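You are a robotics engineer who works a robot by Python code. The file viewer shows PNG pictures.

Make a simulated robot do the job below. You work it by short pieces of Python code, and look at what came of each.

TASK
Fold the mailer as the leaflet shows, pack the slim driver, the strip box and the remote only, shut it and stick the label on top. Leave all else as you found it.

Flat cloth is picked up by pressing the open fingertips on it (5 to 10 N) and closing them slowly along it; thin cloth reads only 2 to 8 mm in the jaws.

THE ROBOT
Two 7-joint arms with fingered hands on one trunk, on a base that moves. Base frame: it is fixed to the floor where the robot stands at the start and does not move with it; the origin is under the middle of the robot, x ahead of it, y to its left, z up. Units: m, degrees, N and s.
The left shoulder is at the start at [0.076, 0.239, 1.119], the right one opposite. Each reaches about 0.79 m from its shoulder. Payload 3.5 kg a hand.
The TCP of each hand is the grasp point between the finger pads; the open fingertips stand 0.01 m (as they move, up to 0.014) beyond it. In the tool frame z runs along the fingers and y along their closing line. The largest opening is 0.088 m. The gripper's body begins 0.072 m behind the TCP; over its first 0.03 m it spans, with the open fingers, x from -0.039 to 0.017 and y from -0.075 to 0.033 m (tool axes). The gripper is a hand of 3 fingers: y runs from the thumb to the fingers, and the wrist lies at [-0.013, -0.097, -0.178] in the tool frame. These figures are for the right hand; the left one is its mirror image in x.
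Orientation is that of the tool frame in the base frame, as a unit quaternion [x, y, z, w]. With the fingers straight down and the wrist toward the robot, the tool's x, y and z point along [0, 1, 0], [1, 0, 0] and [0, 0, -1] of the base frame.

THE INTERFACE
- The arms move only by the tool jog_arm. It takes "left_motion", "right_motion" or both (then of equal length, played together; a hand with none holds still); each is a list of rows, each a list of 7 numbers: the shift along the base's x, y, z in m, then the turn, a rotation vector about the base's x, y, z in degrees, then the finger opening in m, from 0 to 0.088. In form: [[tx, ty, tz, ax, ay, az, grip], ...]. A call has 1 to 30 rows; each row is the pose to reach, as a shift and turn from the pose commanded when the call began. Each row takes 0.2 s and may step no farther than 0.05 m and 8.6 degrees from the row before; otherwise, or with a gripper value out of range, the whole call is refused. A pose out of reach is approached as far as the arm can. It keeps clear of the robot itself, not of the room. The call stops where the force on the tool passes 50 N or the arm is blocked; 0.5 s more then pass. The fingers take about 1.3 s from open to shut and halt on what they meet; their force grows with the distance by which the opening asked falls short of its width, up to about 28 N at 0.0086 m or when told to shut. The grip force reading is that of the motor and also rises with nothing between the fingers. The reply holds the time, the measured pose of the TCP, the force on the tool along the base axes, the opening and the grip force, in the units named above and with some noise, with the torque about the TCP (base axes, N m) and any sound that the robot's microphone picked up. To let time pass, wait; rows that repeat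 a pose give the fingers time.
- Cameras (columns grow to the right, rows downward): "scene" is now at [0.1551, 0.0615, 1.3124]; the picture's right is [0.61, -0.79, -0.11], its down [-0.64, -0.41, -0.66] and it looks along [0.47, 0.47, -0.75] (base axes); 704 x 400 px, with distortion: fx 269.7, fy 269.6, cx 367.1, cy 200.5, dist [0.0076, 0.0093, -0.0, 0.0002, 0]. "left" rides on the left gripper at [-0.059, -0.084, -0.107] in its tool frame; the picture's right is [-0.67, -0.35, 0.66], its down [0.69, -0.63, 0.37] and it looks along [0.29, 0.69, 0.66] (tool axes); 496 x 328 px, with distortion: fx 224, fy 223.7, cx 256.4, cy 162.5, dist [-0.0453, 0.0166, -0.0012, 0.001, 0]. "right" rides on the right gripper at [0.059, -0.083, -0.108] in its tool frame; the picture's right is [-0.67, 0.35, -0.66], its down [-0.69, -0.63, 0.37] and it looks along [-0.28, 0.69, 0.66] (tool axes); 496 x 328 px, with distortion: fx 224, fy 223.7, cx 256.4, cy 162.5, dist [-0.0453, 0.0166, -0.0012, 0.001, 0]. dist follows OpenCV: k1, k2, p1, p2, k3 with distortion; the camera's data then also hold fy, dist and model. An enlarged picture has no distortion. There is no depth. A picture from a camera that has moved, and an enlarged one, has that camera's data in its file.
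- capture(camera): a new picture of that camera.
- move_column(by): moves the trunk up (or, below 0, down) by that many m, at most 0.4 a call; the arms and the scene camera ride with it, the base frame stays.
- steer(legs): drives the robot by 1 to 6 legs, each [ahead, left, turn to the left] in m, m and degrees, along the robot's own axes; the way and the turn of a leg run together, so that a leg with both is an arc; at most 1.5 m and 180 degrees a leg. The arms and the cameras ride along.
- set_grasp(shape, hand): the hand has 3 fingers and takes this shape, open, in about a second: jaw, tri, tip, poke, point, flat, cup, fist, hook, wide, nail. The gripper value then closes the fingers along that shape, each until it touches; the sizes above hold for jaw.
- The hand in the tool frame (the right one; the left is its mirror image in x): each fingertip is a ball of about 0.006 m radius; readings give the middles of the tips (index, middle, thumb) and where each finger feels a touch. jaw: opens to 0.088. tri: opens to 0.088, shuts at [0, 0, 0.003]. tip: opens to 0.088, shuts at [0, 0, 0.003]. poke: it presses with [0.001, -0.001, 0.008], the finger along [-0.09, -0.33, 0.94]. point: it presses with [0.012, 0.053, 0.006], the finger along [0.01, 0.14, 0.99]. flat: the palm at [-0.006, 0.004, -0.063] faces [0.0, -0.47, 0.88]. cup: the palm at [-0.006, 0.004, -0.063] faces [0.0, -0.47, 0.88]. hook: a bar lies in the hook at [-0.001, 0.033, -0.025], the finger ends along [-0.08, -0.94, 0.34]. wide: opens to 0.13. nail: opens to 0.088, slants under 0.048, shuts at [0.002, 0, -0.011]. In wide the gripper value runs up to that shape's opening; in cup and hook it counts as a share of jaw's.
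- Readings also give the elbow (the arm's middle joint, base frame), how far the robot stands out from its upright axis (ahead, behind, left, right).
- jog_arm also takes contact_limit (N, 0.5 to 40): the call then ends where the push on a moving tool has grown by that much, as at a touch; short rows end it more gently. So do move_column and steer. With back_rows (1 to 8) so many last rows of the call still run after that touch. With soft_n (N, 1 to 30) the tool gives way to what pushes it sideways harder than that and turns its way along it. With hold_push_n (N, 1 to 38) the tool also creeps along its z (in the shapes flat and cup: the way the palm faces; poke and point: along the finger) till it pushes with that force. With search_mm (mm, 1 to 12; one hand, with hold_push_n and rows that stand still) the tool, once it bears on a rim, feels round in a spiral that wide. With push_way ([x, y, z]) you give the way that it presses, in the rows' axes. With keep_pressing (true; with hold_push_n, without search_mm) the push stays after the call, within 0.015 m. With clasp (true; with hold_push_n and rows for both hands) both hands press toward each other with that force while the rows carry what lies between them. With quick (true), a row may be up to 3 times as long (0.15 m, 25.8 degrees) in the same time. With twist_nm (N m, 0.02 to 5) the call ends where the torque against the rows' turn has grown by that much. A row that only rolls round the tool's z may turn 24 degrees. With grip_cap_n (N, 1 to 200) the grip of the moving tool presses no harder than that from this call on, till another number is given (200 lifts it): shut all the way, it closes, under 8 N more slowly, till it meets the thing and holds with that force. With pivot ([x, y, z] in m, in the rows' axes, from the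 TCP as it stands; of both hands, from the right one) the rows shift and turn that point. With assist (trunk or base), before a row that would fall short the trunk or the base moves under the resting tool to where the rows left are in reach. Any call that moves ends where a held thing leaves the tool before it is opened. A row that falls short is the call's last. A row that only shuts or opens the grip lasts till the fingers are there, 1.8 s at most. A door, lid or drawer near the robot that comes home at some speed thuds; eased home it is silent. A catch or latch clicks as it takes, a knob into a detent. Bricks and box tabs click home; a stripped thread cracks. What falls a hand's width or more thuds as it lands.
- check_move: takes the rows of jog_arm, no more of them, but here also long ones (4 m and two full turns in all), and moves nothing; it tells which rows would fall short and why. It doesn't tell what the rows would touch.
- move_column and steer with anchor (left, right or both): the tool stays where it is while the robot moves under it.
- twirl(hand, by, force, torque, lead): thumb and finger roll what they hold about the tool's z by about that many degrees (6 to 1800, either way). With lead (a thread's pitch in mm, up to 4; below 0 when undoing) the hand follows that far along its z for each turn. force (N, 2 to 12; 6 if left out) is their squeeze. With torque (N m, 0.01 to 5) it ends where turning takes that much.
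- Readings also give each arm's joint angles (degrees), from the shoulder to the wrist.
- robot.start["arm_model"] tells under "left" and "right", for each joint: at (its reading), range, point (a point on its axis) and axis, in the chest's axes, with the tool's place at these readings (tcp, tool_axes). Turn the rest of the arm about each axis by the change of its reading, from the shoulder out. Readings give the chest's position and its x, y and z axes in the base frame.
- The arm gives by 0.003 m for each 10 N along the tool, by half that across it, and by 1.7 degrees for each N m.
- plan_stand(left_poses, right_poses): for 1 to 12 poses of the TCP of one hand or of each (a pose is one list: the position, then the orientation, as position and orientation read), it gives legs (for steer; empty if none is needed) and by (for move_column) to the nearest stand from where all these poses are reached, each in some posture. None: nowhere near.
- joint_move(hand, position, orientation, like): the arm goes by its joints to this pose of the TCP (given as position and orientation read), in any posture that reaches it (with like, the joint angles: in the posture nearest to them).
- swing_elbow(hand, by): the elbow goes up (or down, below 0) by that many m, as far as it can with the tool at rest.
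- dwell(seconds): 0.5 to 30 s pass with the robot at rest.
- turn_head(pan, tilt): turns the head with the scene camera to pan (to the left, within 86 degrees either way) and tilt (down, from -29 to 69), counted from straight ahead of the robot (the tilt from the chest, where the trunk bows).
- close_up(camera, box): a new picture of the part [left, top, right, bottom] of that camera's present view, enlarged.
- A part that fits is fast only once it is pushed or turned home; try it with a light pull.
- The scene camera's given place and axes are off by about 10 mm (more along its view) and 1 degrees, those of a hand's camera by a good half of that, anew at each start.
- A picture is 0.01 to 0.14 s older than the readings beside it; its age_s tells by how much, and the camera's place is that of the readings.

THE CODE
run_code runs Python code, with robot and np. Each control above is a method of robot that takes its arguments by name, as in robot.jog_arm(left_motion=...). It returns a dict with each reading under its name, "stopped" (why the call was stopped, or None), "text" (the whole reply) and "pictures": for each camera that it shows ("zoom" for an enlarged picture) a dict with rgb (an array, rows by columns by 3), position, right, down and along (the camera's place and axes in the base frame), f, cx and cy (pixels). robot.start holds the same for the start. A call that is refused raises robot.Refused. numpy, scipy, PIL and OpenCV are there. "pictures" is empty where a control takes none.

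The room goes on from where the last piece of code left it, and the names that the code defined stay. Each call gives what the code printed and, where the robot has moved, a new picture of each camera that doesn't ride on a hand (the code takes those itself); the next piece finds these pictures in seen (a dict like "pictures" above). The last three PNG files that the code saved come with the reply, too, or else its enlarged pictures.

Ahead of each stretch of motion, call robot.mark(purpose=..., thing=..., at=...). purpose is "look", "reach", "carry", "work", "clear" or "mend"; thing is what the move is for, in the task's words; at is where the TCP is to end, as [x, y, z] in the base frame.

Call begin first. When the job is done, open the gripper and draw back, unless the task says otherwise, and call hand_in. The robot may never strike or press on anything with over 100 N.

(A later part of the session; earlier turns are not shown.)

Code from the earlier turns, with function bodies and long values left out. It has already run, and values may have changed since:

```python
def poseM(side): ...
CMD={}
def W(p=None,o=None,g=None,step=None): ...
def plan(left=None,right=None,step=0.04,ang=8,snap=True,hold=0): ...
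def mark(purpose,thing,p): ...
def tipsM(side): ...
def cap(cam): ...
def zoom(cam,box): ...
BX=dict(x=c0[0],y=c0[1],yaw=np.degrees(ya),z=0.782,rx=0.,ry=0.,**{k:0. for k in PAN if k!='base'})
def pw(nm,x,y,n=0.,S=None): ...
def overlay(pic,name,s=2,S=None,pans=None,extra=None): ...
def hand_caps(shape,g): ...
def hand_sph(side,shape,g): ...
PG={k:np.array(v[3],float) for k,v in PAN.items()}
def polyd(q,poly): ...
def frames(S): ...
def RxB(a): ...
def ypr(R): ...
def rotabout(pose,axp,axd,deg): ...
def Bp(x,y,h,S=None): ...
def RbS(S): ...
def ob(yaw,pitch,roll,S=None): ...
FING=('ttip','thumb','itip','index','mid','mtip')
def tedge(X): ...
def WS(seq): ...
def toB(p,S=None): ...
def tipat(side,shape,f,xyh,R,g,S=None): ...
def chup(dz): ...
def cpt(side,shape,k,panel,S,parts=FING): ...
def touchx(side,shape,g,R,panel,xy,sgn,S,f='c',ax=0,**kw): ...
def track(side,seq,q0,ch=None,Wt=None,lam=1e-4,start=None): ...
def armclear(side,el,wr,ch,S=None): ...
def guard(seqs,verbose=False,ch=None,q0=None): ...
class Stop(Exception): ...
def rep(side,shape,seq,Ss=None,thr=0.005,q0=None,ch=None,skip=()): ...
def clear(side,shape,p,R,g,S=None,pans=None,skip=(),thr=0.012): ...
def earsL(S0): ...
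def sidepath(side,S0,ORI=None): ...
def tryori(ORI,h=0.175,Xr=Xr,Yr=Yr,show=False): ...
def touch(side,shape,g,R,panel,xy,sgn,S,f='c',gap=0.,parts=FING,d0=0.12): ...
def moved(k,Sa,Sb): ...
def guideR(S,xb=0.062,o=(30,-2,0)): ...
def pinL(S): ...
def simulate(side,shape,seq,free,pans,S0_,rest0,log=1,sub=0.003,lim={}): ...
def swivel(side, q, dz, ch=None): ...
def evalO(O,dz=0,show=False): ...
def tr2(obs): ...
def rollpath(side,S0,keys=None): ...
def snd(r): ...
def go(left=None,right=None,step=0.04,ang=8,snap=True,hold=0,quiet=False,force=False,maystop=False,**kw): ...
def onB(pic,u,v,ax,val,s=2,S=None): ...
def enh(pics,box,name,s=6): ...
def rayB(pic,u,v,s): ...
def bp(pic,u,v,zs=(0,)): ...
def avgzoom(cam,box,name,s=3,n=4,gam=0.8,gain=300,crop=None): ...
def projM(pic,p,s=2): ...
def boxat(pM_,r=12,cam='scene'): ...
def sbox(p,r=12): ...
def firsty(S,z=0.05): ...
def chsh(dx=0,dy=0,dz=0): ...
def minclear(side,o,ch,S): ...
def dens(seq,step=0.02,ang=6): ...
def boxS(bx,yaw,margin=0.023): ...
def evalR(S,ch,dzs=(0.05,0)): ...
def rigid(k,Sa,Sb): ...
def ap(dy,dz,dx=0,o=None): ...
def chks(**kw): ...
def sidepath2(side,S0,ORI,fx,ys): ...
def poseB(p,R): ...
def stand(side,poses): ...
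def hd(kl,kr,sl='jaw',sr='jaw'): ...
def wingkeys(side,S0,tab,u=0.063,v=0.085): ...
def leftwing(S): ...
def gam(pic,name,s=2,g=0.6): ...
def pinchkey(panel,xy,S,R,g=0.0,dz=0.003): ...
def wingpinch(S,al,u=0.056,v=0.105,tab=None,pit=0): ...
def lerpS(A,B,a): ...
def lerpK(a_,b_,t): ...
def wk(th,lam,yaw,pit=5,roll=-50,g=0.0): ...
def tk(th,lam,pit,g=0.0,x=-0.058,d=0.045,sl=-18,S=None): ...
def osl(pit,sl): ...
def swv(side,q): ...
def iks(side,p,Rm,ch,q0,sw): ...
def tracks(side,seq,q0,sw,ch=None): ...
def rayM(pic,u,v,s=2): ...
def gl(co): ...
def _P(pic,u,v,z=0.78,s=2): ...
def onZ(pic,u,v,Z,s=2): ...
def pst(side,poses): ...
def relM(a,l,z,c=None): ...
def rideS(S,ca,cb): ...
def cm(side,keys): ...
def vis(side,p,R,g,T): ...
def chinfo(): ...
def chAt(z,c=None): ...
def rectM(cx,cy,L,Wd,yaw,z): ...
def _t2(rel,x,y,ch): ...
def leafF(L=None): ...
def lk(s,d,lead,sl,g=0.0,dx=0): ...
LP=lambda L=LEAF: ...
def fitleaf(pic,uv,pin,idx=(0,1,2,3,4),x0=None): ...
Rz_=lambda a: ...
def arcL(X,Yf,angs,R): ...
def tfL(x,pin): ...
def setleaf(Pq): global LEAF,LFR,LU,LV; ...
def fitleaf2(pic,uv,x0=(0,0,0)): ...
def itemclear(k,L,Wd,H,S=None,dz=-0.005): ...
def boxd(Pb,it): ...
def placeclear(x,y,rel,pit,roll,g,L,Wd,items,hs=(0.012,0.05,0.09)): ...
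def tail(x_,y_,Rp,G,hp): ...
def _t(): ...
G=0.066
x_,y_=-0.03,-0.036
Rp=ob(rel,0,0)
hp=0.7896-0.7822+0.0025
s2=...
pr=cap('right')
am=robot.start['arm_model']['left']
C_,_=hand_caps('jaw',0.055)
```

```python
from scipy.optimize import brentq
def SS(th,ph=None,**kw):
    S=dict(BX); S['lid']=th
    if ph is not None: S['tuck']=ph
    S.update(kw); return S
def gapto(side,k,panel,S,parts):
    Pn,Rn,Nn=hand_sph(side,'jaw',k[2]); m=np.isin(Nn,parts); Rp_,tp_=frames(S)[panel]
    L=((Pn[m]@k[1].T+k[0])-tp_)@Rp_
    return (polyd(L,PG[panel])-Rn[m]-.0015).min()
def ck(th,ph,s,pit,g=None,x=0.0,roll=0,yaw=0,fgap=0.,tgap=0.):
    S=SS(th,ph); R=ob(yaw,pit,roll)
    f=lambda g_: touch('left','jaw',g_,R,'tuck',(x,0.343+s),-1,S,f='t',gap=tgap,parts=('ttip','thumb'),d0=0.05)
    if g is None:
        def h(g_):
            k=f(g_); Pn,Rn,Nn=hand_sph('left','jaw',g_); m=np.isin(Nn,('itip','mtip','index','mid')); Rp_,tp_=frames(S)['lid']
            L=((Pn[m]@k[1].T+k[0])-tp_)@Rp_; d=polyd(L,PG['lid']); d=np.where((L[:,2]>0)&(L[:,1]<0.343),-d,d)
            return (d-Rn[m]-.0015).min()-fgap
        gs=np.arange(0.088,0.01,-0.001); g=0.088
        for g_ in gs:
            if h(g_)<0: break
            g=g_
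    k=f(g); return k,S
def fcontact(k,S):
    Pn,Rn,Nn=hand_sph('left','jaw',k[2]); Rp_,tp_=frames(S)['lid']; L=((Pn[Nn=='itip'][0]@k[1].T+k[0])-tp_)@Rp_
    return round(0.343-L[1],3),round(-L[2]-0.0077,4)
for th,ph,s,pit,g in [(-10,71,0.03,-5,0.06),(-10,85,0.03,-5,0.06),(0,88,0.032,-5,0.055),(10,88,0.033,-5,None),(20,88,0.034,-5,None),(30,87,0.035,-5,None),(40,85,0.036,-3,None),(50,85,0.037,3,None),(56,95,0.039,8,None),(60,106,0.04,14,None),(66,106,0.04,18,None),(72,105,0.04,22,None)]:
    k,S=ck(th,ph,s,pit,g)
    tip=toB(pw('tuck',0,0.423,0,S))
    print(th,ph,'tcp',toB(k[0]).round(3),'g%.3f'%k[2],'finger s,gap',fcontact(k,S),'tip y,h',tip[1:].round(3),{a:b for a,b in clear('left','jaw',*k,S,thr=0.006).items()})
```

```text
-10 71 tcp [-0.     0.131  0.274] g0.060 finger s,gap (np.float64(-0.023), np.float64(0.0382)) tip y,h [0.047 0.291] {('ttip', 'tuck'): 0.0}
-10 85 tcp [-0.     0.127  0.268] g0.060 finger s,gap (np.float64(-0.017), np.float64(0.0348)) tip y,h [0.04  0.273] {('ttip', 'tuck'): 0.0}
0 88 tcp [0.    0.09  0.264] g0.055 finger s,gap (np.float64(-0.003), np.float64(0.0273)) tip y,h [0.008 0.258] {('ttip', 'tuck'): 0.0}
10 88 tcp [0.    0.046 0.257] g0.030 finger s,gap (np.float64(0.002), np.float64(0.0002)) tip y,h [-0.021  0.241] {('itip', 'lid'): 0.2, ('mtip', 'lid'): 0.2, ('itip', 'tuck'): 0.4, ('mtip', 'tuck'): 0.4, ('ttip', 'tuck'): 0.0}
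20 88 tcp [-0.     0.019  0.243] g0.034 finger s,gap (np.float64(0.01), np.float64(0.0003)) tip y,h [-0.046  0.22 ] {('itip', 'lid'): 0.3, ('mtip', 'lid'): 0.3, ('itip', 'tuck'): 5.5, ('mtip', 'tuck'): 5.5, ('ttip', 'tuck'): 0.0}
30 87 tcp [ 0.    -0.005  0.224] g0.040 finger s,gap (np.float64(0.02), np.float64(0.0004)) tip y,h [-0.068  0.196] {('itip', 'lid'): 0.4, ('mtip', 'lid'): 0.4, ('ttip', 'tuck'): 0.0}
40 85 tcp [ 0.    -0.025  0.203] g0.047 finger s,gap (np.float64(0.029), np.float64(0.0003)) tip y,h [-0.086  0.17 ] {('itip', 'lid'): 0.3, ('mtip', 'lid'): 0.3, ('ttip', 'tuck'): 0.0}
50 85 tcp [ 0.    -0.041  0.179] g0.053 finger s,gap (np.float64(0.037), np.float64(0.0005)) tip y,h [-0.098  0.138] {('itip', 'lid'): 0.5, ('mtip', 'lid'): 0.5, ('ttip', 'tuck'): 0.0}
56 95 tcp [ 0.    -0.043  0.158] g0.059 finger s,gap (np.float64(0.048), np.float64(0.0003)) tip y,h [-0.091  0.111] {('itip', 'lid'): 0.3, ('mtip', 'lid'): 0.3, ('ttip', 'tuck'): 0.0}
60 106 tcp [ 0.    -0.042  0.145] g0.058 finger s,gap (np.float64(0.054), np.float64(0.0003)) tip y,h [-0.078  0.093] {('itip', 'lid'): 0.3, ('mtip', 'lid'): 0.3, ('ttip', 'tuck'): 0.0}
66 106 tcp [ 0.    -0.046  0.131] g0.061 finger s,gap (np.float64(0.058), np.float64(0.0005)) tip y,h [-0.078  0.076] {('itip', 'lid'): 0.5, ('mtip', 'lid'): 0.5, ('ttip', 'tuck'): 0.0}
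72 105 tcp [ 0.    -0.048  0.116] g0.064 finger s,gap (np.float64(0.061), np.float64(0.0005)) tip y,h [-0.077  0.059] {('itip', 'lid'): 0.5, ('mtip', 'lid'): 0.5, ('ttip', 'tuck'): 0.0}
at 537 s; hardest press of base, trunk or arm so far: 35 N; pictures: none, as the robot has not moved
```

```python
def wk(th,w,gap=0.,yaw=70,pit=30,g=0.0,xy=(0.178,0.294)):
    S=SS(th,None,wR=w); return touch('right','jaw',g,ob(yaw,pit,0),'wR',xy,-1,S,f='f',gap=gap,d0=0.05),S
pr0,Rr0,_=CMD['right']
Rs=[(pr0,Rr0,0.066),(pr0,Rr0,0.086),(Bp(x_,y_,0.04),Rr0,0.086),(Bp(x_+0.005,y_-0.004,0.092),Rr0,0.08),(Bp(x_+0.06,-0.04,0.135),ob(80,3,0),0.05),(Bp(0.16,-0.055,0.16),ob(72,18,0),0.01),(Bp(0.175,0.0,0.19),ob(70,28,0),0.0),wk(-5,84,0.012)[0]]
dR=dens(Rs,0.04,8)
qR=rep('right','jaw',dR,thr=0.012)
pl0,Rl0,gl0=CMD['left']
kA,SA=ck(-10,71,0.03,-3,0.055,tgap=0.015)
Ls=[(pl0,Rl0,gl0),(Bp(-0.21,-0.14,0.17),ob(0,12,0),0.055),(Bp(-0.11,-0.05,0.315),ob(0,10,0),0.055),(Bp(-0.03,0.08,0.335),ob(0,0,0),0.055),kA]
dL=dens(Ls,0.045,8)
qL=rep('left','jaw',dL,thr=0.02)
```

```text
0 [-0.123 -0.057  0.794] g0.066 [ 44  10 -47  72  77 -71 -18]  el [ 0.24 -0.03  0.99] itip/base:1.4 mtip/base:1.4 ttip/base:1.3 itip/table:4.6 mtip/table:4.6 ttip/table:4.5 ARM-box:29
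1 [-0.123 -0.057  0.794] g0.086 [ 44  10 -47  72  77 -71 -18]  el [ 0.24 -0.03  0.99] itip/base:1.4 mtip/base:1.4 ttip/base:1.3 itip/table:4.6 mtip/table:4.6 ttip/table:4.5 ARM-box:29
2 [-0.123 -0.057  0.822] g0.086 [ 45  12 -47  77  79 -75 -13]  el [ 0.24 -0.02  1.  ]  
3 [-0.12  -0.057  0.848] g0.083 [ 47  14 -46  81  80 -78  -8]  el [ 0.24 -0.01  1.  ]  
4 [-0.117 -0.057  0.874] g0.080 [ 48  15 -46  86  82 -82  -4]  el [ 0.25 -0.    1.01]  ARM-box:28
5 [-0.094 -0.042  0.896] g0.065 [ 47  20 -43  93  85 -83   0]  el [0.27 0.01 1.01]  ARM-box:30
6 [-0.072 -0.026  0.917] g0.050 [ 45  25 -41  99  87 -84   2]  el [0.3  0.02 1.02]  
7 [-0.043 -0.011  0.923] g0.040 [ 40  30 -37 105  89 -82   0]  el [0.34 0.02 1.01]  
8 [-0.014  0.005  0.93 ] g0.030 [ 35  35 -32 109  91 -79  -3]  el [0.37 0.02 1.01]  
9 [0.015 0.02  0.936] g0.020 [ 29  39 -26 112  94 -76  -8]  el [0.41 0.01 1.  ]  
10 [0.044 0.035 0.942] g0.010 [ 23  42 -21 114  99 -73 -13]  el [ 0.44 -0.    1.  ]  
11 [0.034 0.062 0.957] g0.005 [ 24  41 -17 109 104 -72 -19]  el [0.43 0.   1.  ]  
12 [0.025 0.089 0.972] g0.000 [ 26  39 -14 103 109 -71 -25]  el [0.42 0.   1.  ]  
13 [0.008 0.103 0.982] g0.000 [ 30  38 -15  99 110 -71 -26]  el [0.4  0.01 1.01]  
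14 [-0.01   0.117  0.992] g0.000 [ 34  36 -15  94 111 -72 -27]  el [0.38 0.02 1.01] index/wR:10.1 
0 [-0.233 -0.272  0.776] g0.050 [-20  18  -5 123  26 -65  29]  el [-0.04 -0.62  0.94]  
1 [-0.228 -0.265  0.82 ] g0.051 [-19  18  -4 131  29 -73  31]  el [-0.04 -0.62  0.94]  
2 [-0.222 -0.258  0.864] g0.053 [-17  17  -3 138  32 -83  35]  el [-0.05 -0.61  0.93]  
3 [-0.217 -0.252  0.908] g0.054 [-14  16  -2 145  37 -94  39]  el [-0.05 -0.59  0.93]  
4 [-0.212 -0.245  0.952] g0.055 [  -8   14    0  150   43 -107   44]  el [-0.07 -0.56  0.92]  
5 [-0.206 -0.219  0.981] g0.055 [   2    9   -2  150   47 -123   52]  el [-0.08 -0.5   0.91]  
6 [-0.2   -0.193  1.01 ] g0.055 [  12    2   -2  149   51 -139   58]  el [-0.08 -0.43  0.92]  
7 [-0.193 -0.166  1.039] g0.055 [  22   -6   -1  146   53 -152   61]  el [-0.06 -0.37  0.93]  
8 [-0.187 -0.14   1.068] g0.055 [  31  -14    1  142   52 -162   63]  el [-0.04 -0.32  0.96]  
9 [-0.181 -0.114  1.097] g0.055 [  40  -19    3  137   50 -167   65]  el [-0.03 -0.28  0.99]  
10 [-0.183 -0.076  1.102] g0.055 [  45  -17    4  127   49 -164   67]  el [-0.05 -0.26  1.  ]  
11 [-0.185 -0.038  1.107] g0.055 [  51  -14    4  117   48 -159   70]  el [-0.07 -0.25  1.02]  
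12 [-0.187  0.     1.112] g0.055 [  56  -11    3  106   48 -154   71]  el [-0.09 -0.23  1.04]  
13 [-0.189  0.038  1.117] g0.055 [  63   -8    3   93   48 -147   72]  el [-0.11 -0.22  1.07]  
14 [-0.193  0.07   1.094] g0.055 [  64   -3   -3   83   46 -135   70]  el [-0.13 -0.22  1.08]  
15 [-0.196  0.102  1.071] g0.055 [  68    0   -7   72   44 -123   67]  el [-0.14 -0.22  1.09] ttip/tuck:15.5
at 537 s; hardest press of base, trunk or arm so far: 35 N; pictures: none, as the robot has not moved
```

```python
for (yl,rl) in [(0,0),(-12,-15),(-15,-25)]:
    kA,SA=ck(-10,71,0.03,0,0.055,tgap=0.015,yaw=yl,roll=rl)
    Ls=[(pl0,Rl0,gl0),(Bp(-0.225,-0.12,0.07),ob(-3,3,rl*0.3),0.055),(Bp(-0.19,-0.06,0.16),ob(yl*0.6,5,rl*0.6),0.055),(Bp(-0.135,-0.02,0.265),ob(yl,15,rl),0.055),(Bp(-0.06,0.04,0.33),ob(yl,18,rl),0.055),(Bp(-0.005,0.11,0.322),ob(yl,7,rl),0.055),kA]
    dL=dens(Ls,0.05,8)
    print(yl,rl); qL=rep('left','jaw',dL,thr=0.02)
    print(cm('left',Ls[1:]))
```

```text
0 0
0 [-0.233 -0.272  0.776] g0.050 [-20  18  -5 123  26 -65  29]  el [-0.04 -0.62  0.94]  
1 [-0.234 -0.255  0.814] g0.053 [-15  19  -4 128  33 -77  32]  el [-0.06 -0.61  0.93]  
2 [-0.236 -0.237  0.852] g0.055 [ -9  19  -3 131  40 -90  36]  el [-0.08 -0.58  0.93]  
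3 [-0.238 -0.214  0.882] g0.055 [  -3   17   -3  133   42 -100   41]  el [-0.09 -0.55  0.92]  
4 [-0.239 -0.191  0.912] g0.055 [   4   14   -2  133   45 -110   46]  el [-0.1  -0.51  0.92]  
5 [-0.241 -0.168  0.942] g0.055 [  11   11   -2  133   47 -119   51]  el [-0.11 -0.47  0.92]  
6 [-0.234 -0.146  0.977] g0.055 [  16    9   -3  134   46 -124   54]  el [-0.11 -0.43  0.92]  
7 [-0.226 -0.125  1.012] g0.055 [  22    6   -4  135   46 -129   57]  el [-0.11 -0.4   0.93]  
8 [-0.219 -0.104  1.047] g0.055 [  28    3   -4  134   44 -133   59]  el [-0.12 -0.36  0.94]  
9 [-0.209 -0.073  1.069] g0.055 [  34    1   -6  130   42 -135   61]  el [-0.12 -0.33  0.96] mid/tuck:19.3 itip/tuck:7.7 mtip/tuck:13.3 index/tuck:13.6 
10 [-0.2   -0.042  1.091] g0.055 [  40   -1   -7  125   40 -135   63]  el [-0.12 -0.3   0.98] itip/tuck:17.2 mtip/tuck:17.2 
11 [-0.191 -0.012  1.112] g0.055 [  46   -2   -9  119   38 -134   65]  el [-0.12 -0.28  1.  ]  
12 [-0.188  0.033  1.108] g0.055 [  53   -3   -7  105   38 -132   66]  el [-0.12 -0.25  1.03] ttip/tuck:17.2 
13 [-0.186  0.077  1.104] g0.055 [  61   -3   -6   89   38 -127   67]  el [-0.12 -0.23  1.06]  
14 [-0.196  0.102  1.072] g0.055 [  66   -2   -6   75   39 -121   65]  el [-0.13 -0.22  1.08] ttip/tuck:15.5 
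every row is in reach
-12 -15
0 [-0.233 -0.272  0.776] g0.050 [-20  18  -5 123  26 -65  29]  el [-0.04 -0.62  0.94]  
1 [-0.234 -0.255  0.814] g0.053 [-15  20  -3 127  36 -76  32]  el [-0.07 -0.61  0.93]  
2 [-0.236 -0.237  0.852] g0.055 [-10  21  -1 131  46 -88  37]  el [-0.09 -0.59  0.93]  
3 [-0.238 -0.214  0.882] g0.055 [ -4  22  -1 131  51 -95  41]  el [-0.11 -0.56  0.93]  
4 [-0.239 -0.191  0.912] g0.055 [   3   22    0  131   57 -102   46]  el [-0.13 -0.54  0.93]  
5 [-0.241 -0.168  0.942] g0.055 [   9   23    1  131   63 -108   51]  el [-0.16 -0.51  0.94]  
6 [-0.234 -0.146  0.977] g0.055 [  14   22    1  132   65 -111   55]  el [-0.17 -0.48  0.94]  
7 [-0.226 -0.125  1.012] g0.055 [  20   22    1  132   68 -113   59]  el [-0.18 -0.45  0.95]  
8 [-0.219 -0.104  1.047] g0.055 [  25   21    0  132   70 -115   62]  el [-0.19 -0.43  0.96]  
9 [-0.209 -0.073  1.069] g0.055 [  32   20   -3  129   68 -117   66]  el [-0.2  -0.39  0.97] mid/tuck:14.6 itip/tuck:7.7 mtip/tuck:9.4 index/tuck:14.0 
10 [-0.2   -0.042  1.091] g0.055 [  38   18   -5  125   65 -118   69]  el [-0.2  -0.36  0.99] itip/tuck:17.9 mtip/tuck:15.2 
11 [-0.191 -0.012  1.112] g0.055 [  44   15   -7  120   63 -118   71]  el [-0.2  -0.33  1.01]  
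12 [-0.188  0.033  1.108] g0.055 [  51   13   -9  107   63 -116   69]  el [-0.19 -0.29  1.03] ttip/tuck:17.5 
13 [-0.186  0.077  1.104] g0.055 [  59   11  -10   92   62 -113   66]  el [-0.19 -0.26  1.06]  
14 [-0.191  0.105  1.072] g0.055 [  64   10  -11   77   63 -108   60]  el [-0.18 -0.25  1.08] ttip/tuck:15.5 
every row is in reach
-15 -25
0 [-0.233 -0.272  0.776] g0.050 [-20  18  -5 123  26 -65  29]  el [-0.04 -0.62  0.94]  
1 [-0.234 -0.255  0.814] g0.053 [-15  21  -3 127  38 -76  32]  el [-0.07 -0.61  0.94]  
2 [-0.236 -0.237  0.852] g0.055 [-10  23   0 130  49 -86  37]  el [-0.1  -0.59  0.93]  
3 [-0.238 -0.214  0.882] g0.055 [ -4  24   1 130  56 -92  42]  el [-0.12 -0.57  0.93]  
4 [-0.239 -0.191  0.912] g0.055 [  2  26   1 130  63 -97  46]  el [-0.15 -0.55  0.94]  
5 [-0.241 -0.168  0.942] g0.055 [   8   27    2  128   69 -101   50]  el [-0.17 -0.52  0.94]  
6 [-0.234 -0.146  0.977] g0.055 [  13   27    2  129   72 -102   54]  el [-0.18 -0.5   0.95]  
7 [-0.226 -0.125  1.012] g0.055 [  18   27    3  129   75 -103   58]  el [-0.2  -0.48  0.96]  
8 [-0.219 -0.104  1.047] g0.055 [  23   26    3  128   77 -103   61]  el [-0.21 -0.45  0.97]  
9 [-0.209 -0.073  1.069] g0.055 [  29   25   -1  126   74 -105   65]  el [-0.21 -0.42  0.98] mid/tuck:12.2 itip/tuck:8.0 mtip/tuck:8.4 index/tuck:13.8 
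10 [-0.2   -0.042  1.091] g0.055 [  36   23   -4  123   72 -106   68]  el [-0.22 -0.38  0.99] itip/tuck:18.3 mtip/tuck:13.5 
11 [-0.191 -0.012  1.112] g0.055 [  42   21   -6  118   69 -106   71]  el [-0.22 -0.35  1.01]  
12 [-0.188  0.033  1.108] g0.055 [  49   19   -9  106   70 -106   68]  el [-0.22 -0.32  1.03] ttip/tuck:18.1 
13 [-0.186  0.077  1.104] g0.055 [  57   16  -10   91   70 -104   64]  el [-0.21 -0.28  1.06]  
14 [-0.19   0.105  1.072] g0.055 [  62   14  -11   75   72 -100   56]  el [-0.2  -0.26  1.08] ttip/tuck:15.5 
every row is in reach
at 537 s; hardest press of base, trunk or arm so far: 35 N; pictures: scene
```

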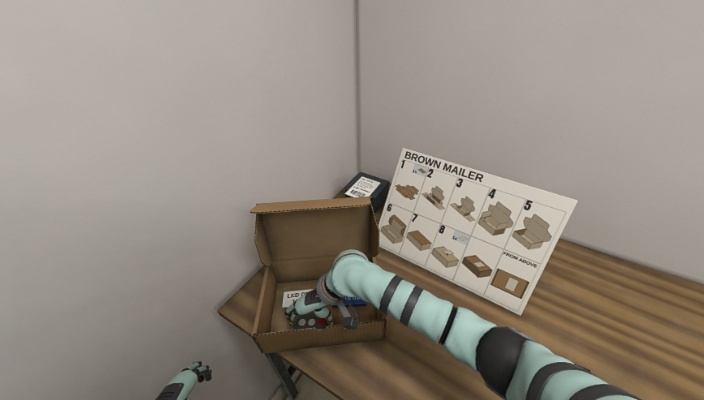

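```python
yl,rl=-8,-15
def CK(th,ph,s,pit,g=None,**kw): return ck(th,ph,s,pit,g,yaw=yl,roll=rl,**kw)
kA,SA=CK(-10,71,0.03,0,0.055,tgap=0.015)
Ls=[(pl0,Rl0,gl0),(Bp(-0.225,-0.12,0.07),ob(-3,3,rl*0.3),0.055),(Bp(-0.19,-0.065,0.16),ob(yl*0.6,5,rl*0.6),0.055),(Bp(-0.14,-0.045,0.27),ob(yl,12,rl),0.055),(Bp(-0.075,0.015,0.335),ob(yl,16,rl),0.055),(Bp(-0.01,0.11,0.335),ob(yl,7,rl),0.055),kA]
dL=dens(Ls,0.05,8); qL=rep('left','jaw',dL,thr=0.02)
P1=[(-9,78,0.03,0,0.055),(-5,85,0.03,0,0.052),(3,87,0.031,-2,0.046),(12,87,0.032,-4,0.04),(21,87,0.033,-5,0.038),(30,86,0.034,-5,0.041),(40,83,0.036,-2,None)]
K1=[CK(*a) for a in P1]
print('phase1'); qL1=rep('left','jaw',[k for k,S in K1],[S for k,S in K1],q0=qL)
Wk=[wk(a[0],w) for a,w in zip(P1,[88,93,94,94,94,94,90])]
qR1=rep('right','jaw',[k for k,S in Wk],[S for k,S in Wk],q0=qR)
print([hd(a[0],b[0]) for a,b in zip(K1,Wk)])
def bk(gap,x=0.005,h=0.068,yaw=70,pit=8,roll=8,S=None):
    return touch('right','jaw',0.0,ob(yaw,pit,roll),'bw',(x,0.0878+h),-1,S or SS(40,83),f='c',gap=gap,d0=0.05)
Bs=[Wk[-1][0],(Bp(0.15,0.03,0.16),ob(70,25,3),0),(Bp(0.11,0.11,0.14),ob(70,15,8),0),(Bp(0.03,0.115,0.095),ob(70,8,8),0),bk(0.008),bk(0)]
dB=dens(Bs,0.04,8); print('to backstop'); qR2=rep('right','jaw',dB,[K1[-1][1]]*len(dB),q0=qR1,thr=0.012)
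print([hd(K1[-1][0],b) for b in dB])
```

```text
0 [-0.233 -0.272  0.776] g0.050 [-20  18  -5 123  26 -65  29]  el [-0.04 -0.62  0.94]  
1 [-0.234 -0.255  0.814] g0.053 [-15  20  -3 127  36 -76  32]  el [-0.07 -0.61  0.93]  
2 [-0.236 -0.237  0.852] g0.055 [-10  21  -1 131  46 -88  37]  el [-0.09 -0.59  0.93]  
3 [-0.237 -0.215  0.882] g0.055 [ -4  21  -1 132  50 -95  42]  el [-0.11 -0.56  0.93]  
4 [-0.238 -0.194  0.912] g0.055 [   2   21    0  132   55 -103   47]  el [-0.13 -0.54  0.93]  
5 [-0.238 -0.172  0.942] g0.055 [   9   21    1  132   60 -109   53]  el [-0.15 -0.51  0.93]  
6 [-0.228 -0.157  0.979] g0.055 [  13   21    1  134   65 -115   59]  el [-0.16 -0.48  0.94]  
7 [-0.218 -0.142  1.016] g0.055 [  19   21    1  136   70 -121   66]  el [-0.18 -0.46  0.95]  
8 [-0.209 -0.127  1.052] g0.055 [  25   21    1  137   75 -126   74]  el [-0.19 -0.43  0.96]  
9 [-0.202 -0.098  1.074] g0.055 [  32   20   -2  134   73 -128   78]  el [-0.2  -0.4   0.97]  
10 [-0.196 -0.069  1.096] g0.055 [  38   19   -5  130   71 -129   80]  el [-0.2  -0.36  0.99]  
11 [-0.189 -0.041  1.117] g0.055 [  44   17   -7  126   69 -129   81]  el [-0.2  -0.33  1.01]  
12 [-0.189 -0.002  1.117] g0.055 [  49   15   -9  116   67 -126   79]  el [-0.2  -0.31  1.02]  
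13 [-0.19   0.036  1.117] g0.055 [  54   14  -10  105   64 -121   76]  el [-0.2  -0.28  1.05]  
14 [-0.19   0.074  1.117] g0.055 [  61   12  -11   93   62 -116   72]  el [-0.19 -0.26  1.07]  
15 [-0.191  0.089  1.095] g0.055 [  62   11  -12   86   62 -112   68]  el [-0.19 -0.26  1.08]  
16 [-0.193  0.104  1.072] g0.055 [  63   11  -13   78   61 -108   65]  el [-0.19 -0.25  1.08] ttip/tuck:15.5 
phase1
0 [-0.186  0.093  1.056] g0.055 [  60   10  -13   82   61 -109   66]  el [-0.18 -0.26  1.07] ttip/tuck:0.0 
1 [-0.177  0.08   1.053] g0.052 [  57   10  -14   87   61 -112   69]  el [-0.18 -0.27  1.05] ttip/tuck:0.0 
2 [-0.16   0.055  1.047] g0.046 [  54    9  -14   94   65 -119   74]  el [-0.18 -0.28  1.04] ttip/tuck:0.0 
3 [-0.142  0.03   1.038] g0.040 [  50    9  -14  100   69 -126   79]  el [-0.17 -0.29  1.02] ttip/tuck:0.0 
4 [-0.127  0.007  1.024] g0.038 [  46    8  -16  106   71 -131   83]  el [-0.16 -0.3   1.  ] itip/lid:4.0 mtip/lid:4.4 ttip/tuck:0.0 
5 [-0.114 -0.011  1.007] g0.041 [  41    8  -18  111   70 -131   85]  el [-0.16 -0.32  0.99] itip/lid:1.9 mtip/lid:1.7 ttip/tuck:0.0 
6 [-0.101 -0.029  0.987] g0.047 [  35    9  -21  117   62 -126   83]  el [-0.15 -0.35  0.97] itip/lid:1.2 mtip/lid:0.3 ttip/tuck:0.0 
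0 [-0.027  0.112  0.995] g0.000 [ 36  35 -16  93 109 -71 -26]  el [0.37 0.03 1.01] itip/wR:1.4 index/wR:0.0 
1 [-0.026  0.101  0.993] g0.000 [ 35  35 -17  96 107 -70 -25]  el [0.38 0.02 1.01] mid/wR:3.7 itip/wR:1.3 index/wR:0.0 
2 [-0.016  0.086  0.985] g0.000 [ 31  35 -17 100 106 -69 -24]  el [0.39 0.01 1.  ] mid/wR:3.2 itip/wR:1.5 index/wR:0.0 
3 [-0.006  0.072  0.974] g0.000 [ 28  35 -17 103 104 -68 -24]  el [0.4  0.   0.99] mid/wR:2.6 itip/wR:1.8 index/wR:0.0 
4 [0.003 0.06  0.96 ] g0.000 [ 24  35 -17 105 103 -67 -25]  el [ 0.41 -0.01  0.99] mid/wR:1.4 itip/wR:2.3 index/wR:0.0 
5 [0.012 0.05  0.944] g0.000 [ 21  35 -17 107 102 -66 -27]  el [ 0.42 -0.02  0.98] mid/wR:2.2 itip/wR:3.3 index/wR:0.0 
6 [0.022 0.044 0.925] g0.000 [ 18  34 -16 107 102 -66 -30]  el [ 0.43 -0.04  0.97] itip/wR:4.6 index/wR:0.0 
[(np.float64(0.124), 'ttip', 'index'), (np.float64(0.117), 'ttip', 'index'), (np.float64(0.115), 'ttip', 'index'), (np.float64(0.114), 'ttip', 'index'), (np.float64(0.112), 'itip', 'mid'), (np.float64(0.11), 'itip', 'index'), (np.float64(0.112), 'itip', 'index')]
to backstop
0 [0.022 0.044 0.925] g0.000 [ 18  34 -16 107 102 -66 -30]  el [ 0.43 -0.04  0.97] mid/wR:2.7 itip/wR:-0.9 mtip/wR:5.4 index/wR:-3.5 
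1 [0.005 0.072 0.933] g0.000 [ 25  35 -18 100 104 -68 -28]  el [ 0.41 -0.01  0.98] mid/lid:7.9 index/lid:0.4 mid/wR:7.9 itip/wR:3.7 mtip/wR:9.9 index/wR:-0.1 
2 [-0.013  0.1    0.942] g0.000 [ 33  35 -19  92 106 -72 -26]  el [0.38 0.01 1.  ] itip/lid:10.9 index/lid:11.5 itip/wR:10.9 index/wR:11.5 
3 [-0.039  0.114  0.936] g0.000 [ 39  32 -22  83 106 -74 -25]  el [0.35 0.03 1.02] itip/lid:10.5 itip/wR:10.5 
4 [-0.065  0.128  0.929] g0.000 [ 46  29 -25  72 106 -76 -26]  el [0.31 0.04 1.03]  
5 [-0.091  0.143  0.922] g0.000 [ 54  24 -26  59 107 -78 -28]  el [0.27 0.04 1.05]  
6 [-0.114  0.129  0.907] g0.000 [ 56  21 -29  54 104 -76 -28]  el [0.24 0.03 1.06]  
7 [-0.137  0.115  0.892] g0.000 [ 59  16 -31  48 101 -74 -30]  el [0.22 0.02 1.06]  
8 [-0.16   0.101  0.877] g0.000 [ 63  11 -32  38  99 -72 -32]  el [0.19 0.01 1.08] cam/lid:10.9 cam/wR:11.5 
9 [-0.176  0.083  0.853] g0.000 [ 64   6 -32  30  98 -67 -38]  el [ 0.17 -0.01  1.08] itip/bw:10.9 thumb/bw:8.0 ttip/bw:9.2 cam/lid:-8.9 thumb/lid:8.0 ttip/lid:9.3 cam/wR:9.9 ARM-box:21
10 [-0.171  0.077  0.853] g0.000 [ 62   8 -33  37  96 -68 -34]  el [ 0.18 -0.    1.07] itip/bw:2.9 thumb/bw:0.0 ttip/bw:1.1 index/bw:7.6 cam/lid:-15.1 itip/lid:8.3 thumb/lid:0.0 ttip/lid:1.3 index/lid:7.9 cam/wR:7.7 ARM-box:20
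[(np.float64(0.112), 'itip', 'index'), (np.float64(0.105), 'itip', 'index'), (np.float64(0.109), 'itip', 'index'), (np.float64(0.106), 'index', 'index'), (np.float64(0.111), 'index', 'index'), (np.float64(0.123), 'index', 'palm'), (np.float64(0.109), 'index', 'palm'), (np.float64(0.103), 'index', 'palm'), (np.float64(0.079), 'itip', 'cam'), (np.float64(0.057), 'itip', 'cam'), (np.float64(0.055), 'itip', 'cam')]
at 537 s; hardest press of base, trunk or arm so far: 35 N; pictures: none, as the robot has not moved
```

```python
XC=0.045
def CK(th,ph,s,pit,g=None,**kw): return ck(th,ph,s,pit,g,yaw=yl,roll=rl,x=XC,**kw)
kA,SA=CK(-10,71,0.03,0,0.055,tgap=0.015)
Ls=[(pl0,Rl0,gl0),(Bp(-0.225,-0.12,0.07),ob(-3,3,rl*0.3),0.055),(Bp(-0.19,-0.065,0.16),ob(yl*0.6,5,rl*0.6),0.055),(Bp(-0.135,-0.045,0.27),ob(yl,12,rl),0.055),(Bp(-0.055,0.015,0.335),ob(yl,16,rl),0.055),(Bp(0.03,0.11,0.335),ob(yl,7,rl),0.055),kA]
dL=dens(Ls,0.06,8); qL=rep('left','jaw',dL,thr=0.02)
P1=[(-9,78,0.03,0,0.055),(-5,85,0.03,0,0.052),(3,87,0.031,-2,0.046),(12,87,0.032,-4,0.04),(21,87,0.033,-5,0.038),(30,86,0.034,-5,0.041),(38,83,0.036,-2,None),(46,80,0.038,1,None),(54,79,0.04,4,None)]
K1=[CK(*a) for a in P1]
print('phase1'); qL1=rep('left','jaw',[k for k,S in K1],[S for k,S in K1],q0=qL)
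def wk(th,w,gap=0.,yaw=72,pit=48,g=0.0,xy=(0.178,0.294)):
    S=SS(th,None,wR=w); return touch('right','jaw',g,ob(yaw,pit,0),'wR',xy,-1,S,f='f',gap=gap,d0=0.05),S
Rs=[(pr0,Rr0,0.066),(pr0,Rr0,0.086),(Bp(x_,y_,0.04),Rr0,0.086),(Bp(x_+0.005,y_-0.004,0.092),Rr0,0.08),(Bp(x_+0.06,-0.04,0.135),ob(80,5,0),0.05),(Bp(0.15,-0.055,0.16),ob(72,25,0),0.01),(Bp(0.17,0.0,0.19),ob(72,42,0),0.0),wk(-10,84,0.012)[0]]
dR=dens(Rs,0.05,10); qR=rep('right','jaw',dR,thr=0.012)
Wk=[wk(a[0],w) for a,w in zip(P1[:6],[88,93,94,94,94,93])]
print('wing'); qR1=rep('right','jaw',[k for k,S in Wk],[S for k,S in Wk],q0=qR)
print([hd(a[0],b[0])[0] for a,b in zip(K1,Wk)])
S54=K1[-1][1]
def bk(gap,x=XC+0.01,h=0.066,yaw=72,pit=10,roll=8,S=None):
    return touch('right','jaw',0.0,ob(yaw,pit,roll),'bw',(x,0.0878+h),-1,S or S54,f='c',gap=gap,d0=0.05)
for ro in (8,0,-8,-15):
    k=bk(0,roll=ro); print(ro,toB(k[0]).round(3),clear('right','jaw',*k,S54,thr=0.02),hd(K1[-1][0],k))
```

```text
0 [-0.233 -0.272  0.776] g0.050 [-20  18  -5 123  26 -65  29]  el [-0.04 -0.62  0.94]  
1 [-0.234 -0.255  0.814] g0.053 [-15  20  -3 127  36 -76  32]  el [-0.07 -0.61  0.93]  
2 [-0.236 -0.237  0.852] g0.055 [-10  21  -1 131  46 -88  37]  el [-0.09 -0.59  0.93]  
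3 [-0.237 -0.204  0.897] g0.055 [ -1  21   0 132  53 -99  45]  el [-0.12 -0.55  0.93]  
4 [-0.238 -0.172  0.942] g0.055 [   9   21    1  132   60 -109   53]  el [-0.15 -0.51  0.93]  
5 [-0.227 -0.156  0.979] g0.055 [  14   21    1  135   65 -116   60]  el [-0.16 -0.48  0.94]  
6 [-0.216 -0.14   1.016] g0.055 [  19   21    0  136   70 -121   67]  el [-0.17 -0.45  0.95]  
7 [-0.204 -0.124  1.052] g0.055 [  25   21    0  137   74 -126   74]  el [-0.19 -0.42  0.96]  
8 [-0.189 -0.077  1.085] g0.055 [  35   18   -6  132   71 -129   80]  el [-0.19 -0.37  0.98]  
9 [-0.173 -0.029  1.117] g0.055 [  45   15  -10  125   66 -130   83]  el [-0.19 -0.32  1.01]  
10 [-0.167  0.013  1.117] g0.055 [  50   13  -12  114   63 -126   81]  el [-0.19 -0.3   1.03]  
11 [-0.162  0.055  1.117] g0.055 [  57   11  -13  103   61 -120   78]  el [-0.18 -0.27  1.05]  
12 [-0.157  0.097  1.117] g0.055 [  63    9  -14   89   59 -114   74]  el [-0.18 -0.24  1.08]  
13 [-0.156  0.129  1.072] g0.055 [  67    7  -16   73   58 -105   67]  el [-0.17 -0.23  1.09] ttip/tuck:15.5 
phase1
0 [-0.149  0.119  1.056] g0.055 [  63    7  -17   78   57 -106   68]  el [-0.17 -0.24  1.08] ttip/tuck:0.0 
1 [-0.139  0.105  1.053] g0.052 [  60    6  -17   83   58 -109   71]  el [-0.16 -0.25  1.06] ttip/tuck:0.0 
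2 [-0.123  0.081  1.047] g0.046 [  57    6  -17   89   61 -117   76]  el [-0.16 -0.26  1.05] ttip/tuck:0.0 
3 [-0.105  0.055  1.038] g0.040 [  53    4  -18   96   64 -124   81]  el [-0.15 -0.27  1.03] ttip/tuck:0.0 
4 [-0.09   0.033  1.024] g0.038 [  49    4  -19  102   65 -128   85]  el [-0.14 -0.28  1.01] itip/lid:4.0 mtip/lid:4.4 ttip/tuck:0.0 
5 [-0.077  0.014  1.007] g0.041 [  44    3  -22  107   64 -129   86]  el [-0.14 -0.3   0.99] itip/lid:1.9 mtip/lid:1.7 ttip/tuck:0.0 
6 [-0.066 -0.001  0.992] g0.045 [  39    4  -26  112   58 -125   86]  el [-0.13 -0.32  0.98] itip/lid:1.0 mtip/lid:0.3 ttip/tuck:0.0 
7 [-0.058 -0.013  0.973] g0.052 [  34    6  -30  116   51 -119   85]  el [-0.13 -0.34  0.96] itip/lid:1.5 mtip/lid:0.2 ttip/tuck:0.0 
8 [-0.052 -0.021  0.952] g0.062 [  30    9  -35  118   44 -111   83]  el [-0.13 -0.37  0.95] itip/lid:2.3 mtip/lid:0.5 ttip/tuck:0.0 
0 [-0.123 -0.057  0.794] g0.066 [ 44  10 -47  72  77 -71 -18]  el [ 0.24 -0.03  0.99] itip/base:1.4 mtip/base:1.4 ttip/base:1.3 itip/table:4.6 mtip/table:4.6 ttip/table:4.5 ARM-box:29
1 [-0.123 -0.057  0.794] g0.086 [ 44  10 -47  72  77 -71 -18]  el [ 0.24 -0.03  0.99] itip/base:1.4 mtip/base:1.4 ttip/base:1.3 itip/table:4.6 mtip/table:4.6 ttip/table:4.5 ARM-box:29
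2 [-0.123 -0.057  0.822] g0.086 [ 45  12 -47  77  79 -75 -13]  el [ 0.24 -0.02  1.  ]  
3 [-0.12  -0.057  0.848] g0.083 [ 47  14 -46  81  80 -78  -8]  el [ 0.24 -0.01  1.  ]  
4 [-0.117 -0.057  0.874] g0.080 [ 48  15 -46  86  82 -82  -4]  el [ 0.25 -0.    1.01]  ARM-box:28
5 [-0.094 -0.042  0.896] g0.065 [ 46  21 -43  93  85 -82  -1]  el [0.27 0.01 1.01]  
6 [-0.072 -0.026  0.917] g0.050 [ 44  26 -40  99  87 -83   0]  el [0.3  0.02 1.01]  
7 [-0.036 -0.008  0.926] g0.037 [ 36  31 -33 106  89 -78  -5]  el [0.35 0.01 1.  ]  
8 [-0.     0.011  0.934] g0.023 [ 28  36 -26 111  94 -73 -12]  el [ 0.4  -0.    0.99]  
9 [0.036 0.03  0.942] g0.010 [ 20  39 -18 113 101 -69 -21]  el [ 0.44 -0.02  0.99]  
10 [0.028 0.058 0.957] g0.005 [ 20  37 -13 106 111 -68 -33]  el [ 0.43 -0.02  0.98]  
11 [0.021 0.086 0.972] g0.000 [ 21  33  -9  98 121 -70 -43]  el [ 0.42 -0.02  0.98]  
12 [0.    0.104 0.983] g0.000 [ 26  31  -9  92 123 -70 -45]  el [ 0.39 -0.01  0.98]  
13 [-0.021  0.122  0.994] g0.000 [ 30  28  -8  85 126 -71 -48]  el [ 0.37 -0.01  0.98] itip/wR:11.7 index/wR:11.6 
wing
0 [-0.032  0.109  0.993] g0.000 [ 30  27  -9  87 123 -69 -48]  el [ 0.36 -0.01  0.98] itip/wR:0.0 mtip/wR:4.8 index/wR:0.1 
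1 [-0.031  0.098  0.991] g0.000 [ 28  27  -9  89 122 -68 -47]  el [ 0.37 -0.02  0.97] mid/wR:4.2 itip/wR:0.0 mtip/wR:3.6 index/wR:0.3 
2 [-0.022  0.084  0.983] g0.000 [ 25  27 -10  93 121 -67 -47]  el [ 0.38 -0.03  0.97] mid/wR:3.8 itip/wR:0.0 mtip/wR:3.4 index/wR:0.2 
3 [-0.012  0.069  0.972] g0.000 [ 22  26 -10  96 120 -67 -48]  el [ 0.39 -0.04  0.96] mid/wR:3.7 itip/wR:0.0 mtip/wR:3.4 index/wR:0.0 
4 [-0.003  0.056  0.958] g0.000 [ 18  26 -10  98 120 -67 -49]  el [ 0.4  -0.05  0.95] mid/wR:3.7 itip/wR:0.2 mtip/wR:3.6 index/wR:0.0 
5 [0.005 0.046 0.942] g0.000 [ 15  25 -10  99 120 -67 -52]  el [ 0.41 -0.07  0.95] mid/wR:4.0 itip/wR:0.2 mtip/wR:3.9 index/wR:0.0 
[np.float64(0.089), np.float64(0.082), np.float64(0.079), np.float64(0.076), np.float64(0.075), np.float64(0.074)]
8 [0.057 0.101 0.069] {('itip', 'bw'): 2.5, ('thumb', 'bw'): 0.0, ('mtip', 'bw'): 15.7, ('ttip', 'bw'): 1.4, ('index', 'bw'): 6.7, ('cam', 'lid'): 18.5, ('itip', 'lid'): 8.1, ('thumb', 'lid'): 0.0, ('ttip', 'lid'): 2.4, ('index', 'lid'): 7.5, ('cam', 'wR'): 18.5} (np.float64(0.067), 'itip', 'cam')
0 [0.056 0.104 0.069] {('itip', 'bw'): 5.2, ('thumb', 'bw'): 0.0, ('mtip', 'bw'): 18.6, ('ttip', 'bw'): 2.2, ('index', 'bw'): 7.7, ('cam', 'lid'): 5.7, ('itip', 'lid'): 9.2, ('thumb', 'lid'): 0.0, ('ttip', 'lid'): 3.2, ('index', 'lid'): 8.4, ('cam', 'wR'): 5.7} (np.float64(0.059), 'itip', 'cam')
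-8 [0.056 0.106 0.068] {('itip', 'bw'): 8.2, ('thumb', 'bw'): 0.0, ('ttip', 'bw'): 3.1, ('index', 'bw'): 8.8, ('cam', 'lid'): -5.3, ('itip', 'lid'): 10.6, ('thumb', 'lid'): 0.0, ('ttip', 'lid'): 4.2, ('index', 'lid'): 9.1, ('cam', 'wR'): -5.3} (np.float64(0.054), 'itip', 'cam')
-15 [0.056 0.109 0.068] {('itip', 'bw'): 11.1, ('thumb', 'bw'): 0.0, ('ttip', 'bw'): 4.6, ('index', 'bw'): 9.9, ('cam', 'lid'): -7.9, ('itip', 'lid'): 12.6, ('thumb', 'lid'): 0.0, ('ttip', 'lid'): 5.8, ('index', 'lid'): 9.9, ('cam', 'wR'): -10.3} (np.float64(0.053), 'itip', 'cam')
at 537 s; hardest press of base, trunk or arm so far: 35 N; pictures: none, as the robot has not moved
```

```python
mark('clear','remote',Rs[3][0])
r=go(right=[W(pr0,Rr0,0.086),W(Bp(x_,y_,0.04),Rr0,0.086,0.02),W(*Rs[3])],grip_cap_n=200)
pr=cap('right'); gam(pr,'a.png',2,0.7)
Lw=WS(Ls[1:]); Rw=WS(Rs[4:])
sq=plan(Lw,Rw,0.04,8,False)
print(len(sq['left']),min(hd(a,b)[0] for a,b in zip(sq['left'],sq['right']))); guard(sq,True)
print([ (i,c) for i,c in enumerate(clear('left','jaw',*k,thr=0.015) for k in sq['left']) if c])
print([ (i,c) for i,c in enumerate(clear('right','jaw',*k,thr=0.012) for k in sq['right']) if c])
```

```text
t 544.1 stopped: None
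right p [-0.1152 -0.0589  0.8721] ypr [118.6   0.1   0.1] F [-0.6  1.1 -0.4] w 0.0811 gf 0.1 el [ 0.25 -0.    1.01] q [ 48  16 -46  87  82 -81  -3]
  resync right [ 0.0016 -0.0014 -0.0021]
16 0.11
guard left {'wall': np.float64(0.084), 'counter': np.float64(0.55), 'table': np.float64(0.225), 'leaf': np.float64(0.358), 'box': np.float64(0.088)} err 0.000 q end [  67.    7.  -16.   73.   58. -105.   67.] q2 7.0 21.0 q4 73.0 137.0 |q6| 76.0 130.0 el [-0.17 -0.23  1.09]
guard right {'wall': np.float64(0.282), 'counter': np.float64(0.248), 'table': np.float64(0.132), 'leaf': np.float64(0.085), 'box': np.float64(0.03)} err 0.000 q end [ 30.  29.  -8.  85. 126. -71. -49.] q2 19.0 39.0 q4 85.0 113.0 |q6| 67.0 82.0 el [ 0.37 -0.    0.98]
[]
[(15, {('itip', 'wR'): 11.7, ('index', 'wR'): 11.6})]
at 544 s; hardest press of base, trunk or arm so far: 35 N; pictures: scene, a.png
```

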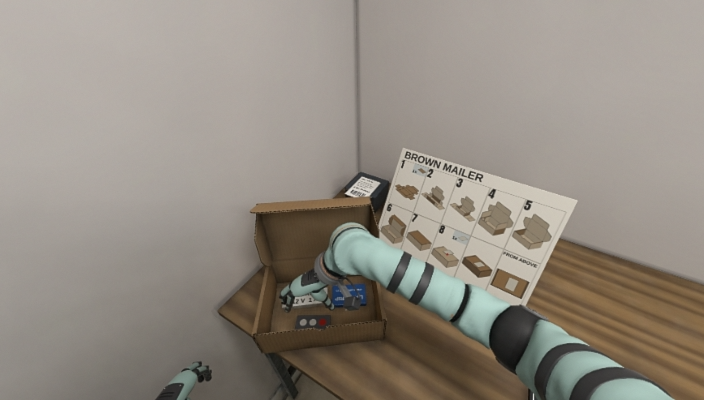

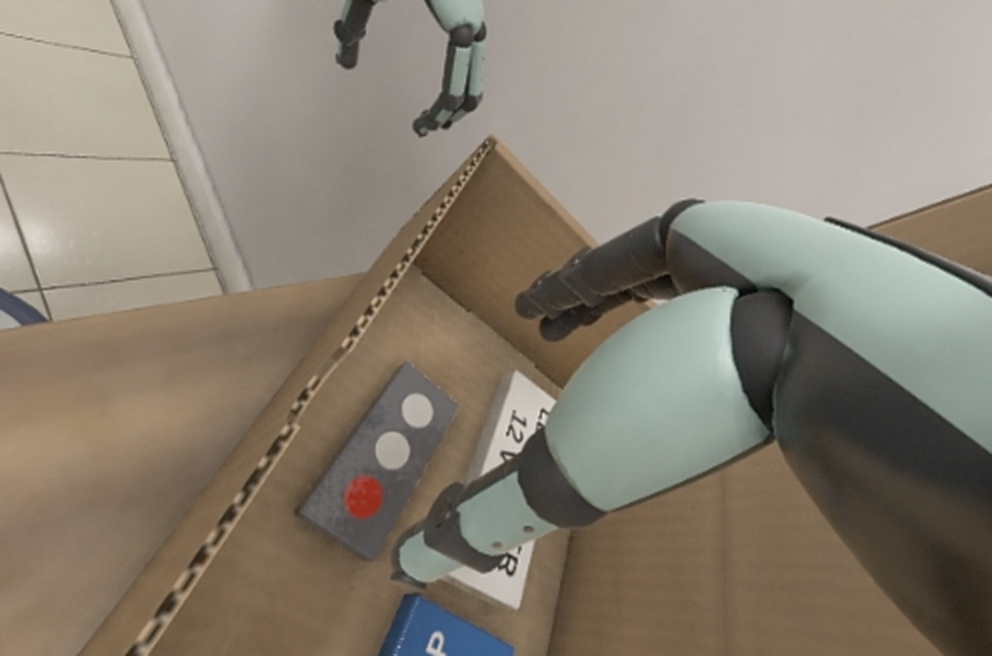

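```python
mark('reach','mailer lid',kA[0])
r=go(left=Lw,right=Rw,snap=False)
pl=cap('left'); overlay(pl,'a.png',2)
pr=cap('right'); overlay(pr,'b.png',2)
pz=zoom('scene',[220,170,440,360]); overlay(pz,'c.png',2)
```

```text
t 548.4 stopped: None
left p [-0.1584  0.1322  1.0691] ypr [ 26.6  -0.2 -14.9] F [-1.2  0.6  0.1] w 0.0528 gf 0.1 el [-0.19 -0.24  1.11] q [  68   12  -23   74   63 -102   70]
right p [-0.0214  0.1239  0.9939] ypr [106.8  47.9  -0. ] F [ 0.1  0.2 -0.2] w 0.0001 gf 28.2 el [ 0.37 -0.01  0.98] q [ 30  29  -8  86 126 -71 -48]
  resync left [-0.0025  0.003  -0.0031]
at 548 s; hardest press of base, trunk or arm so far: 35 N; pictures: scene, a.png, b.png, c.png
```

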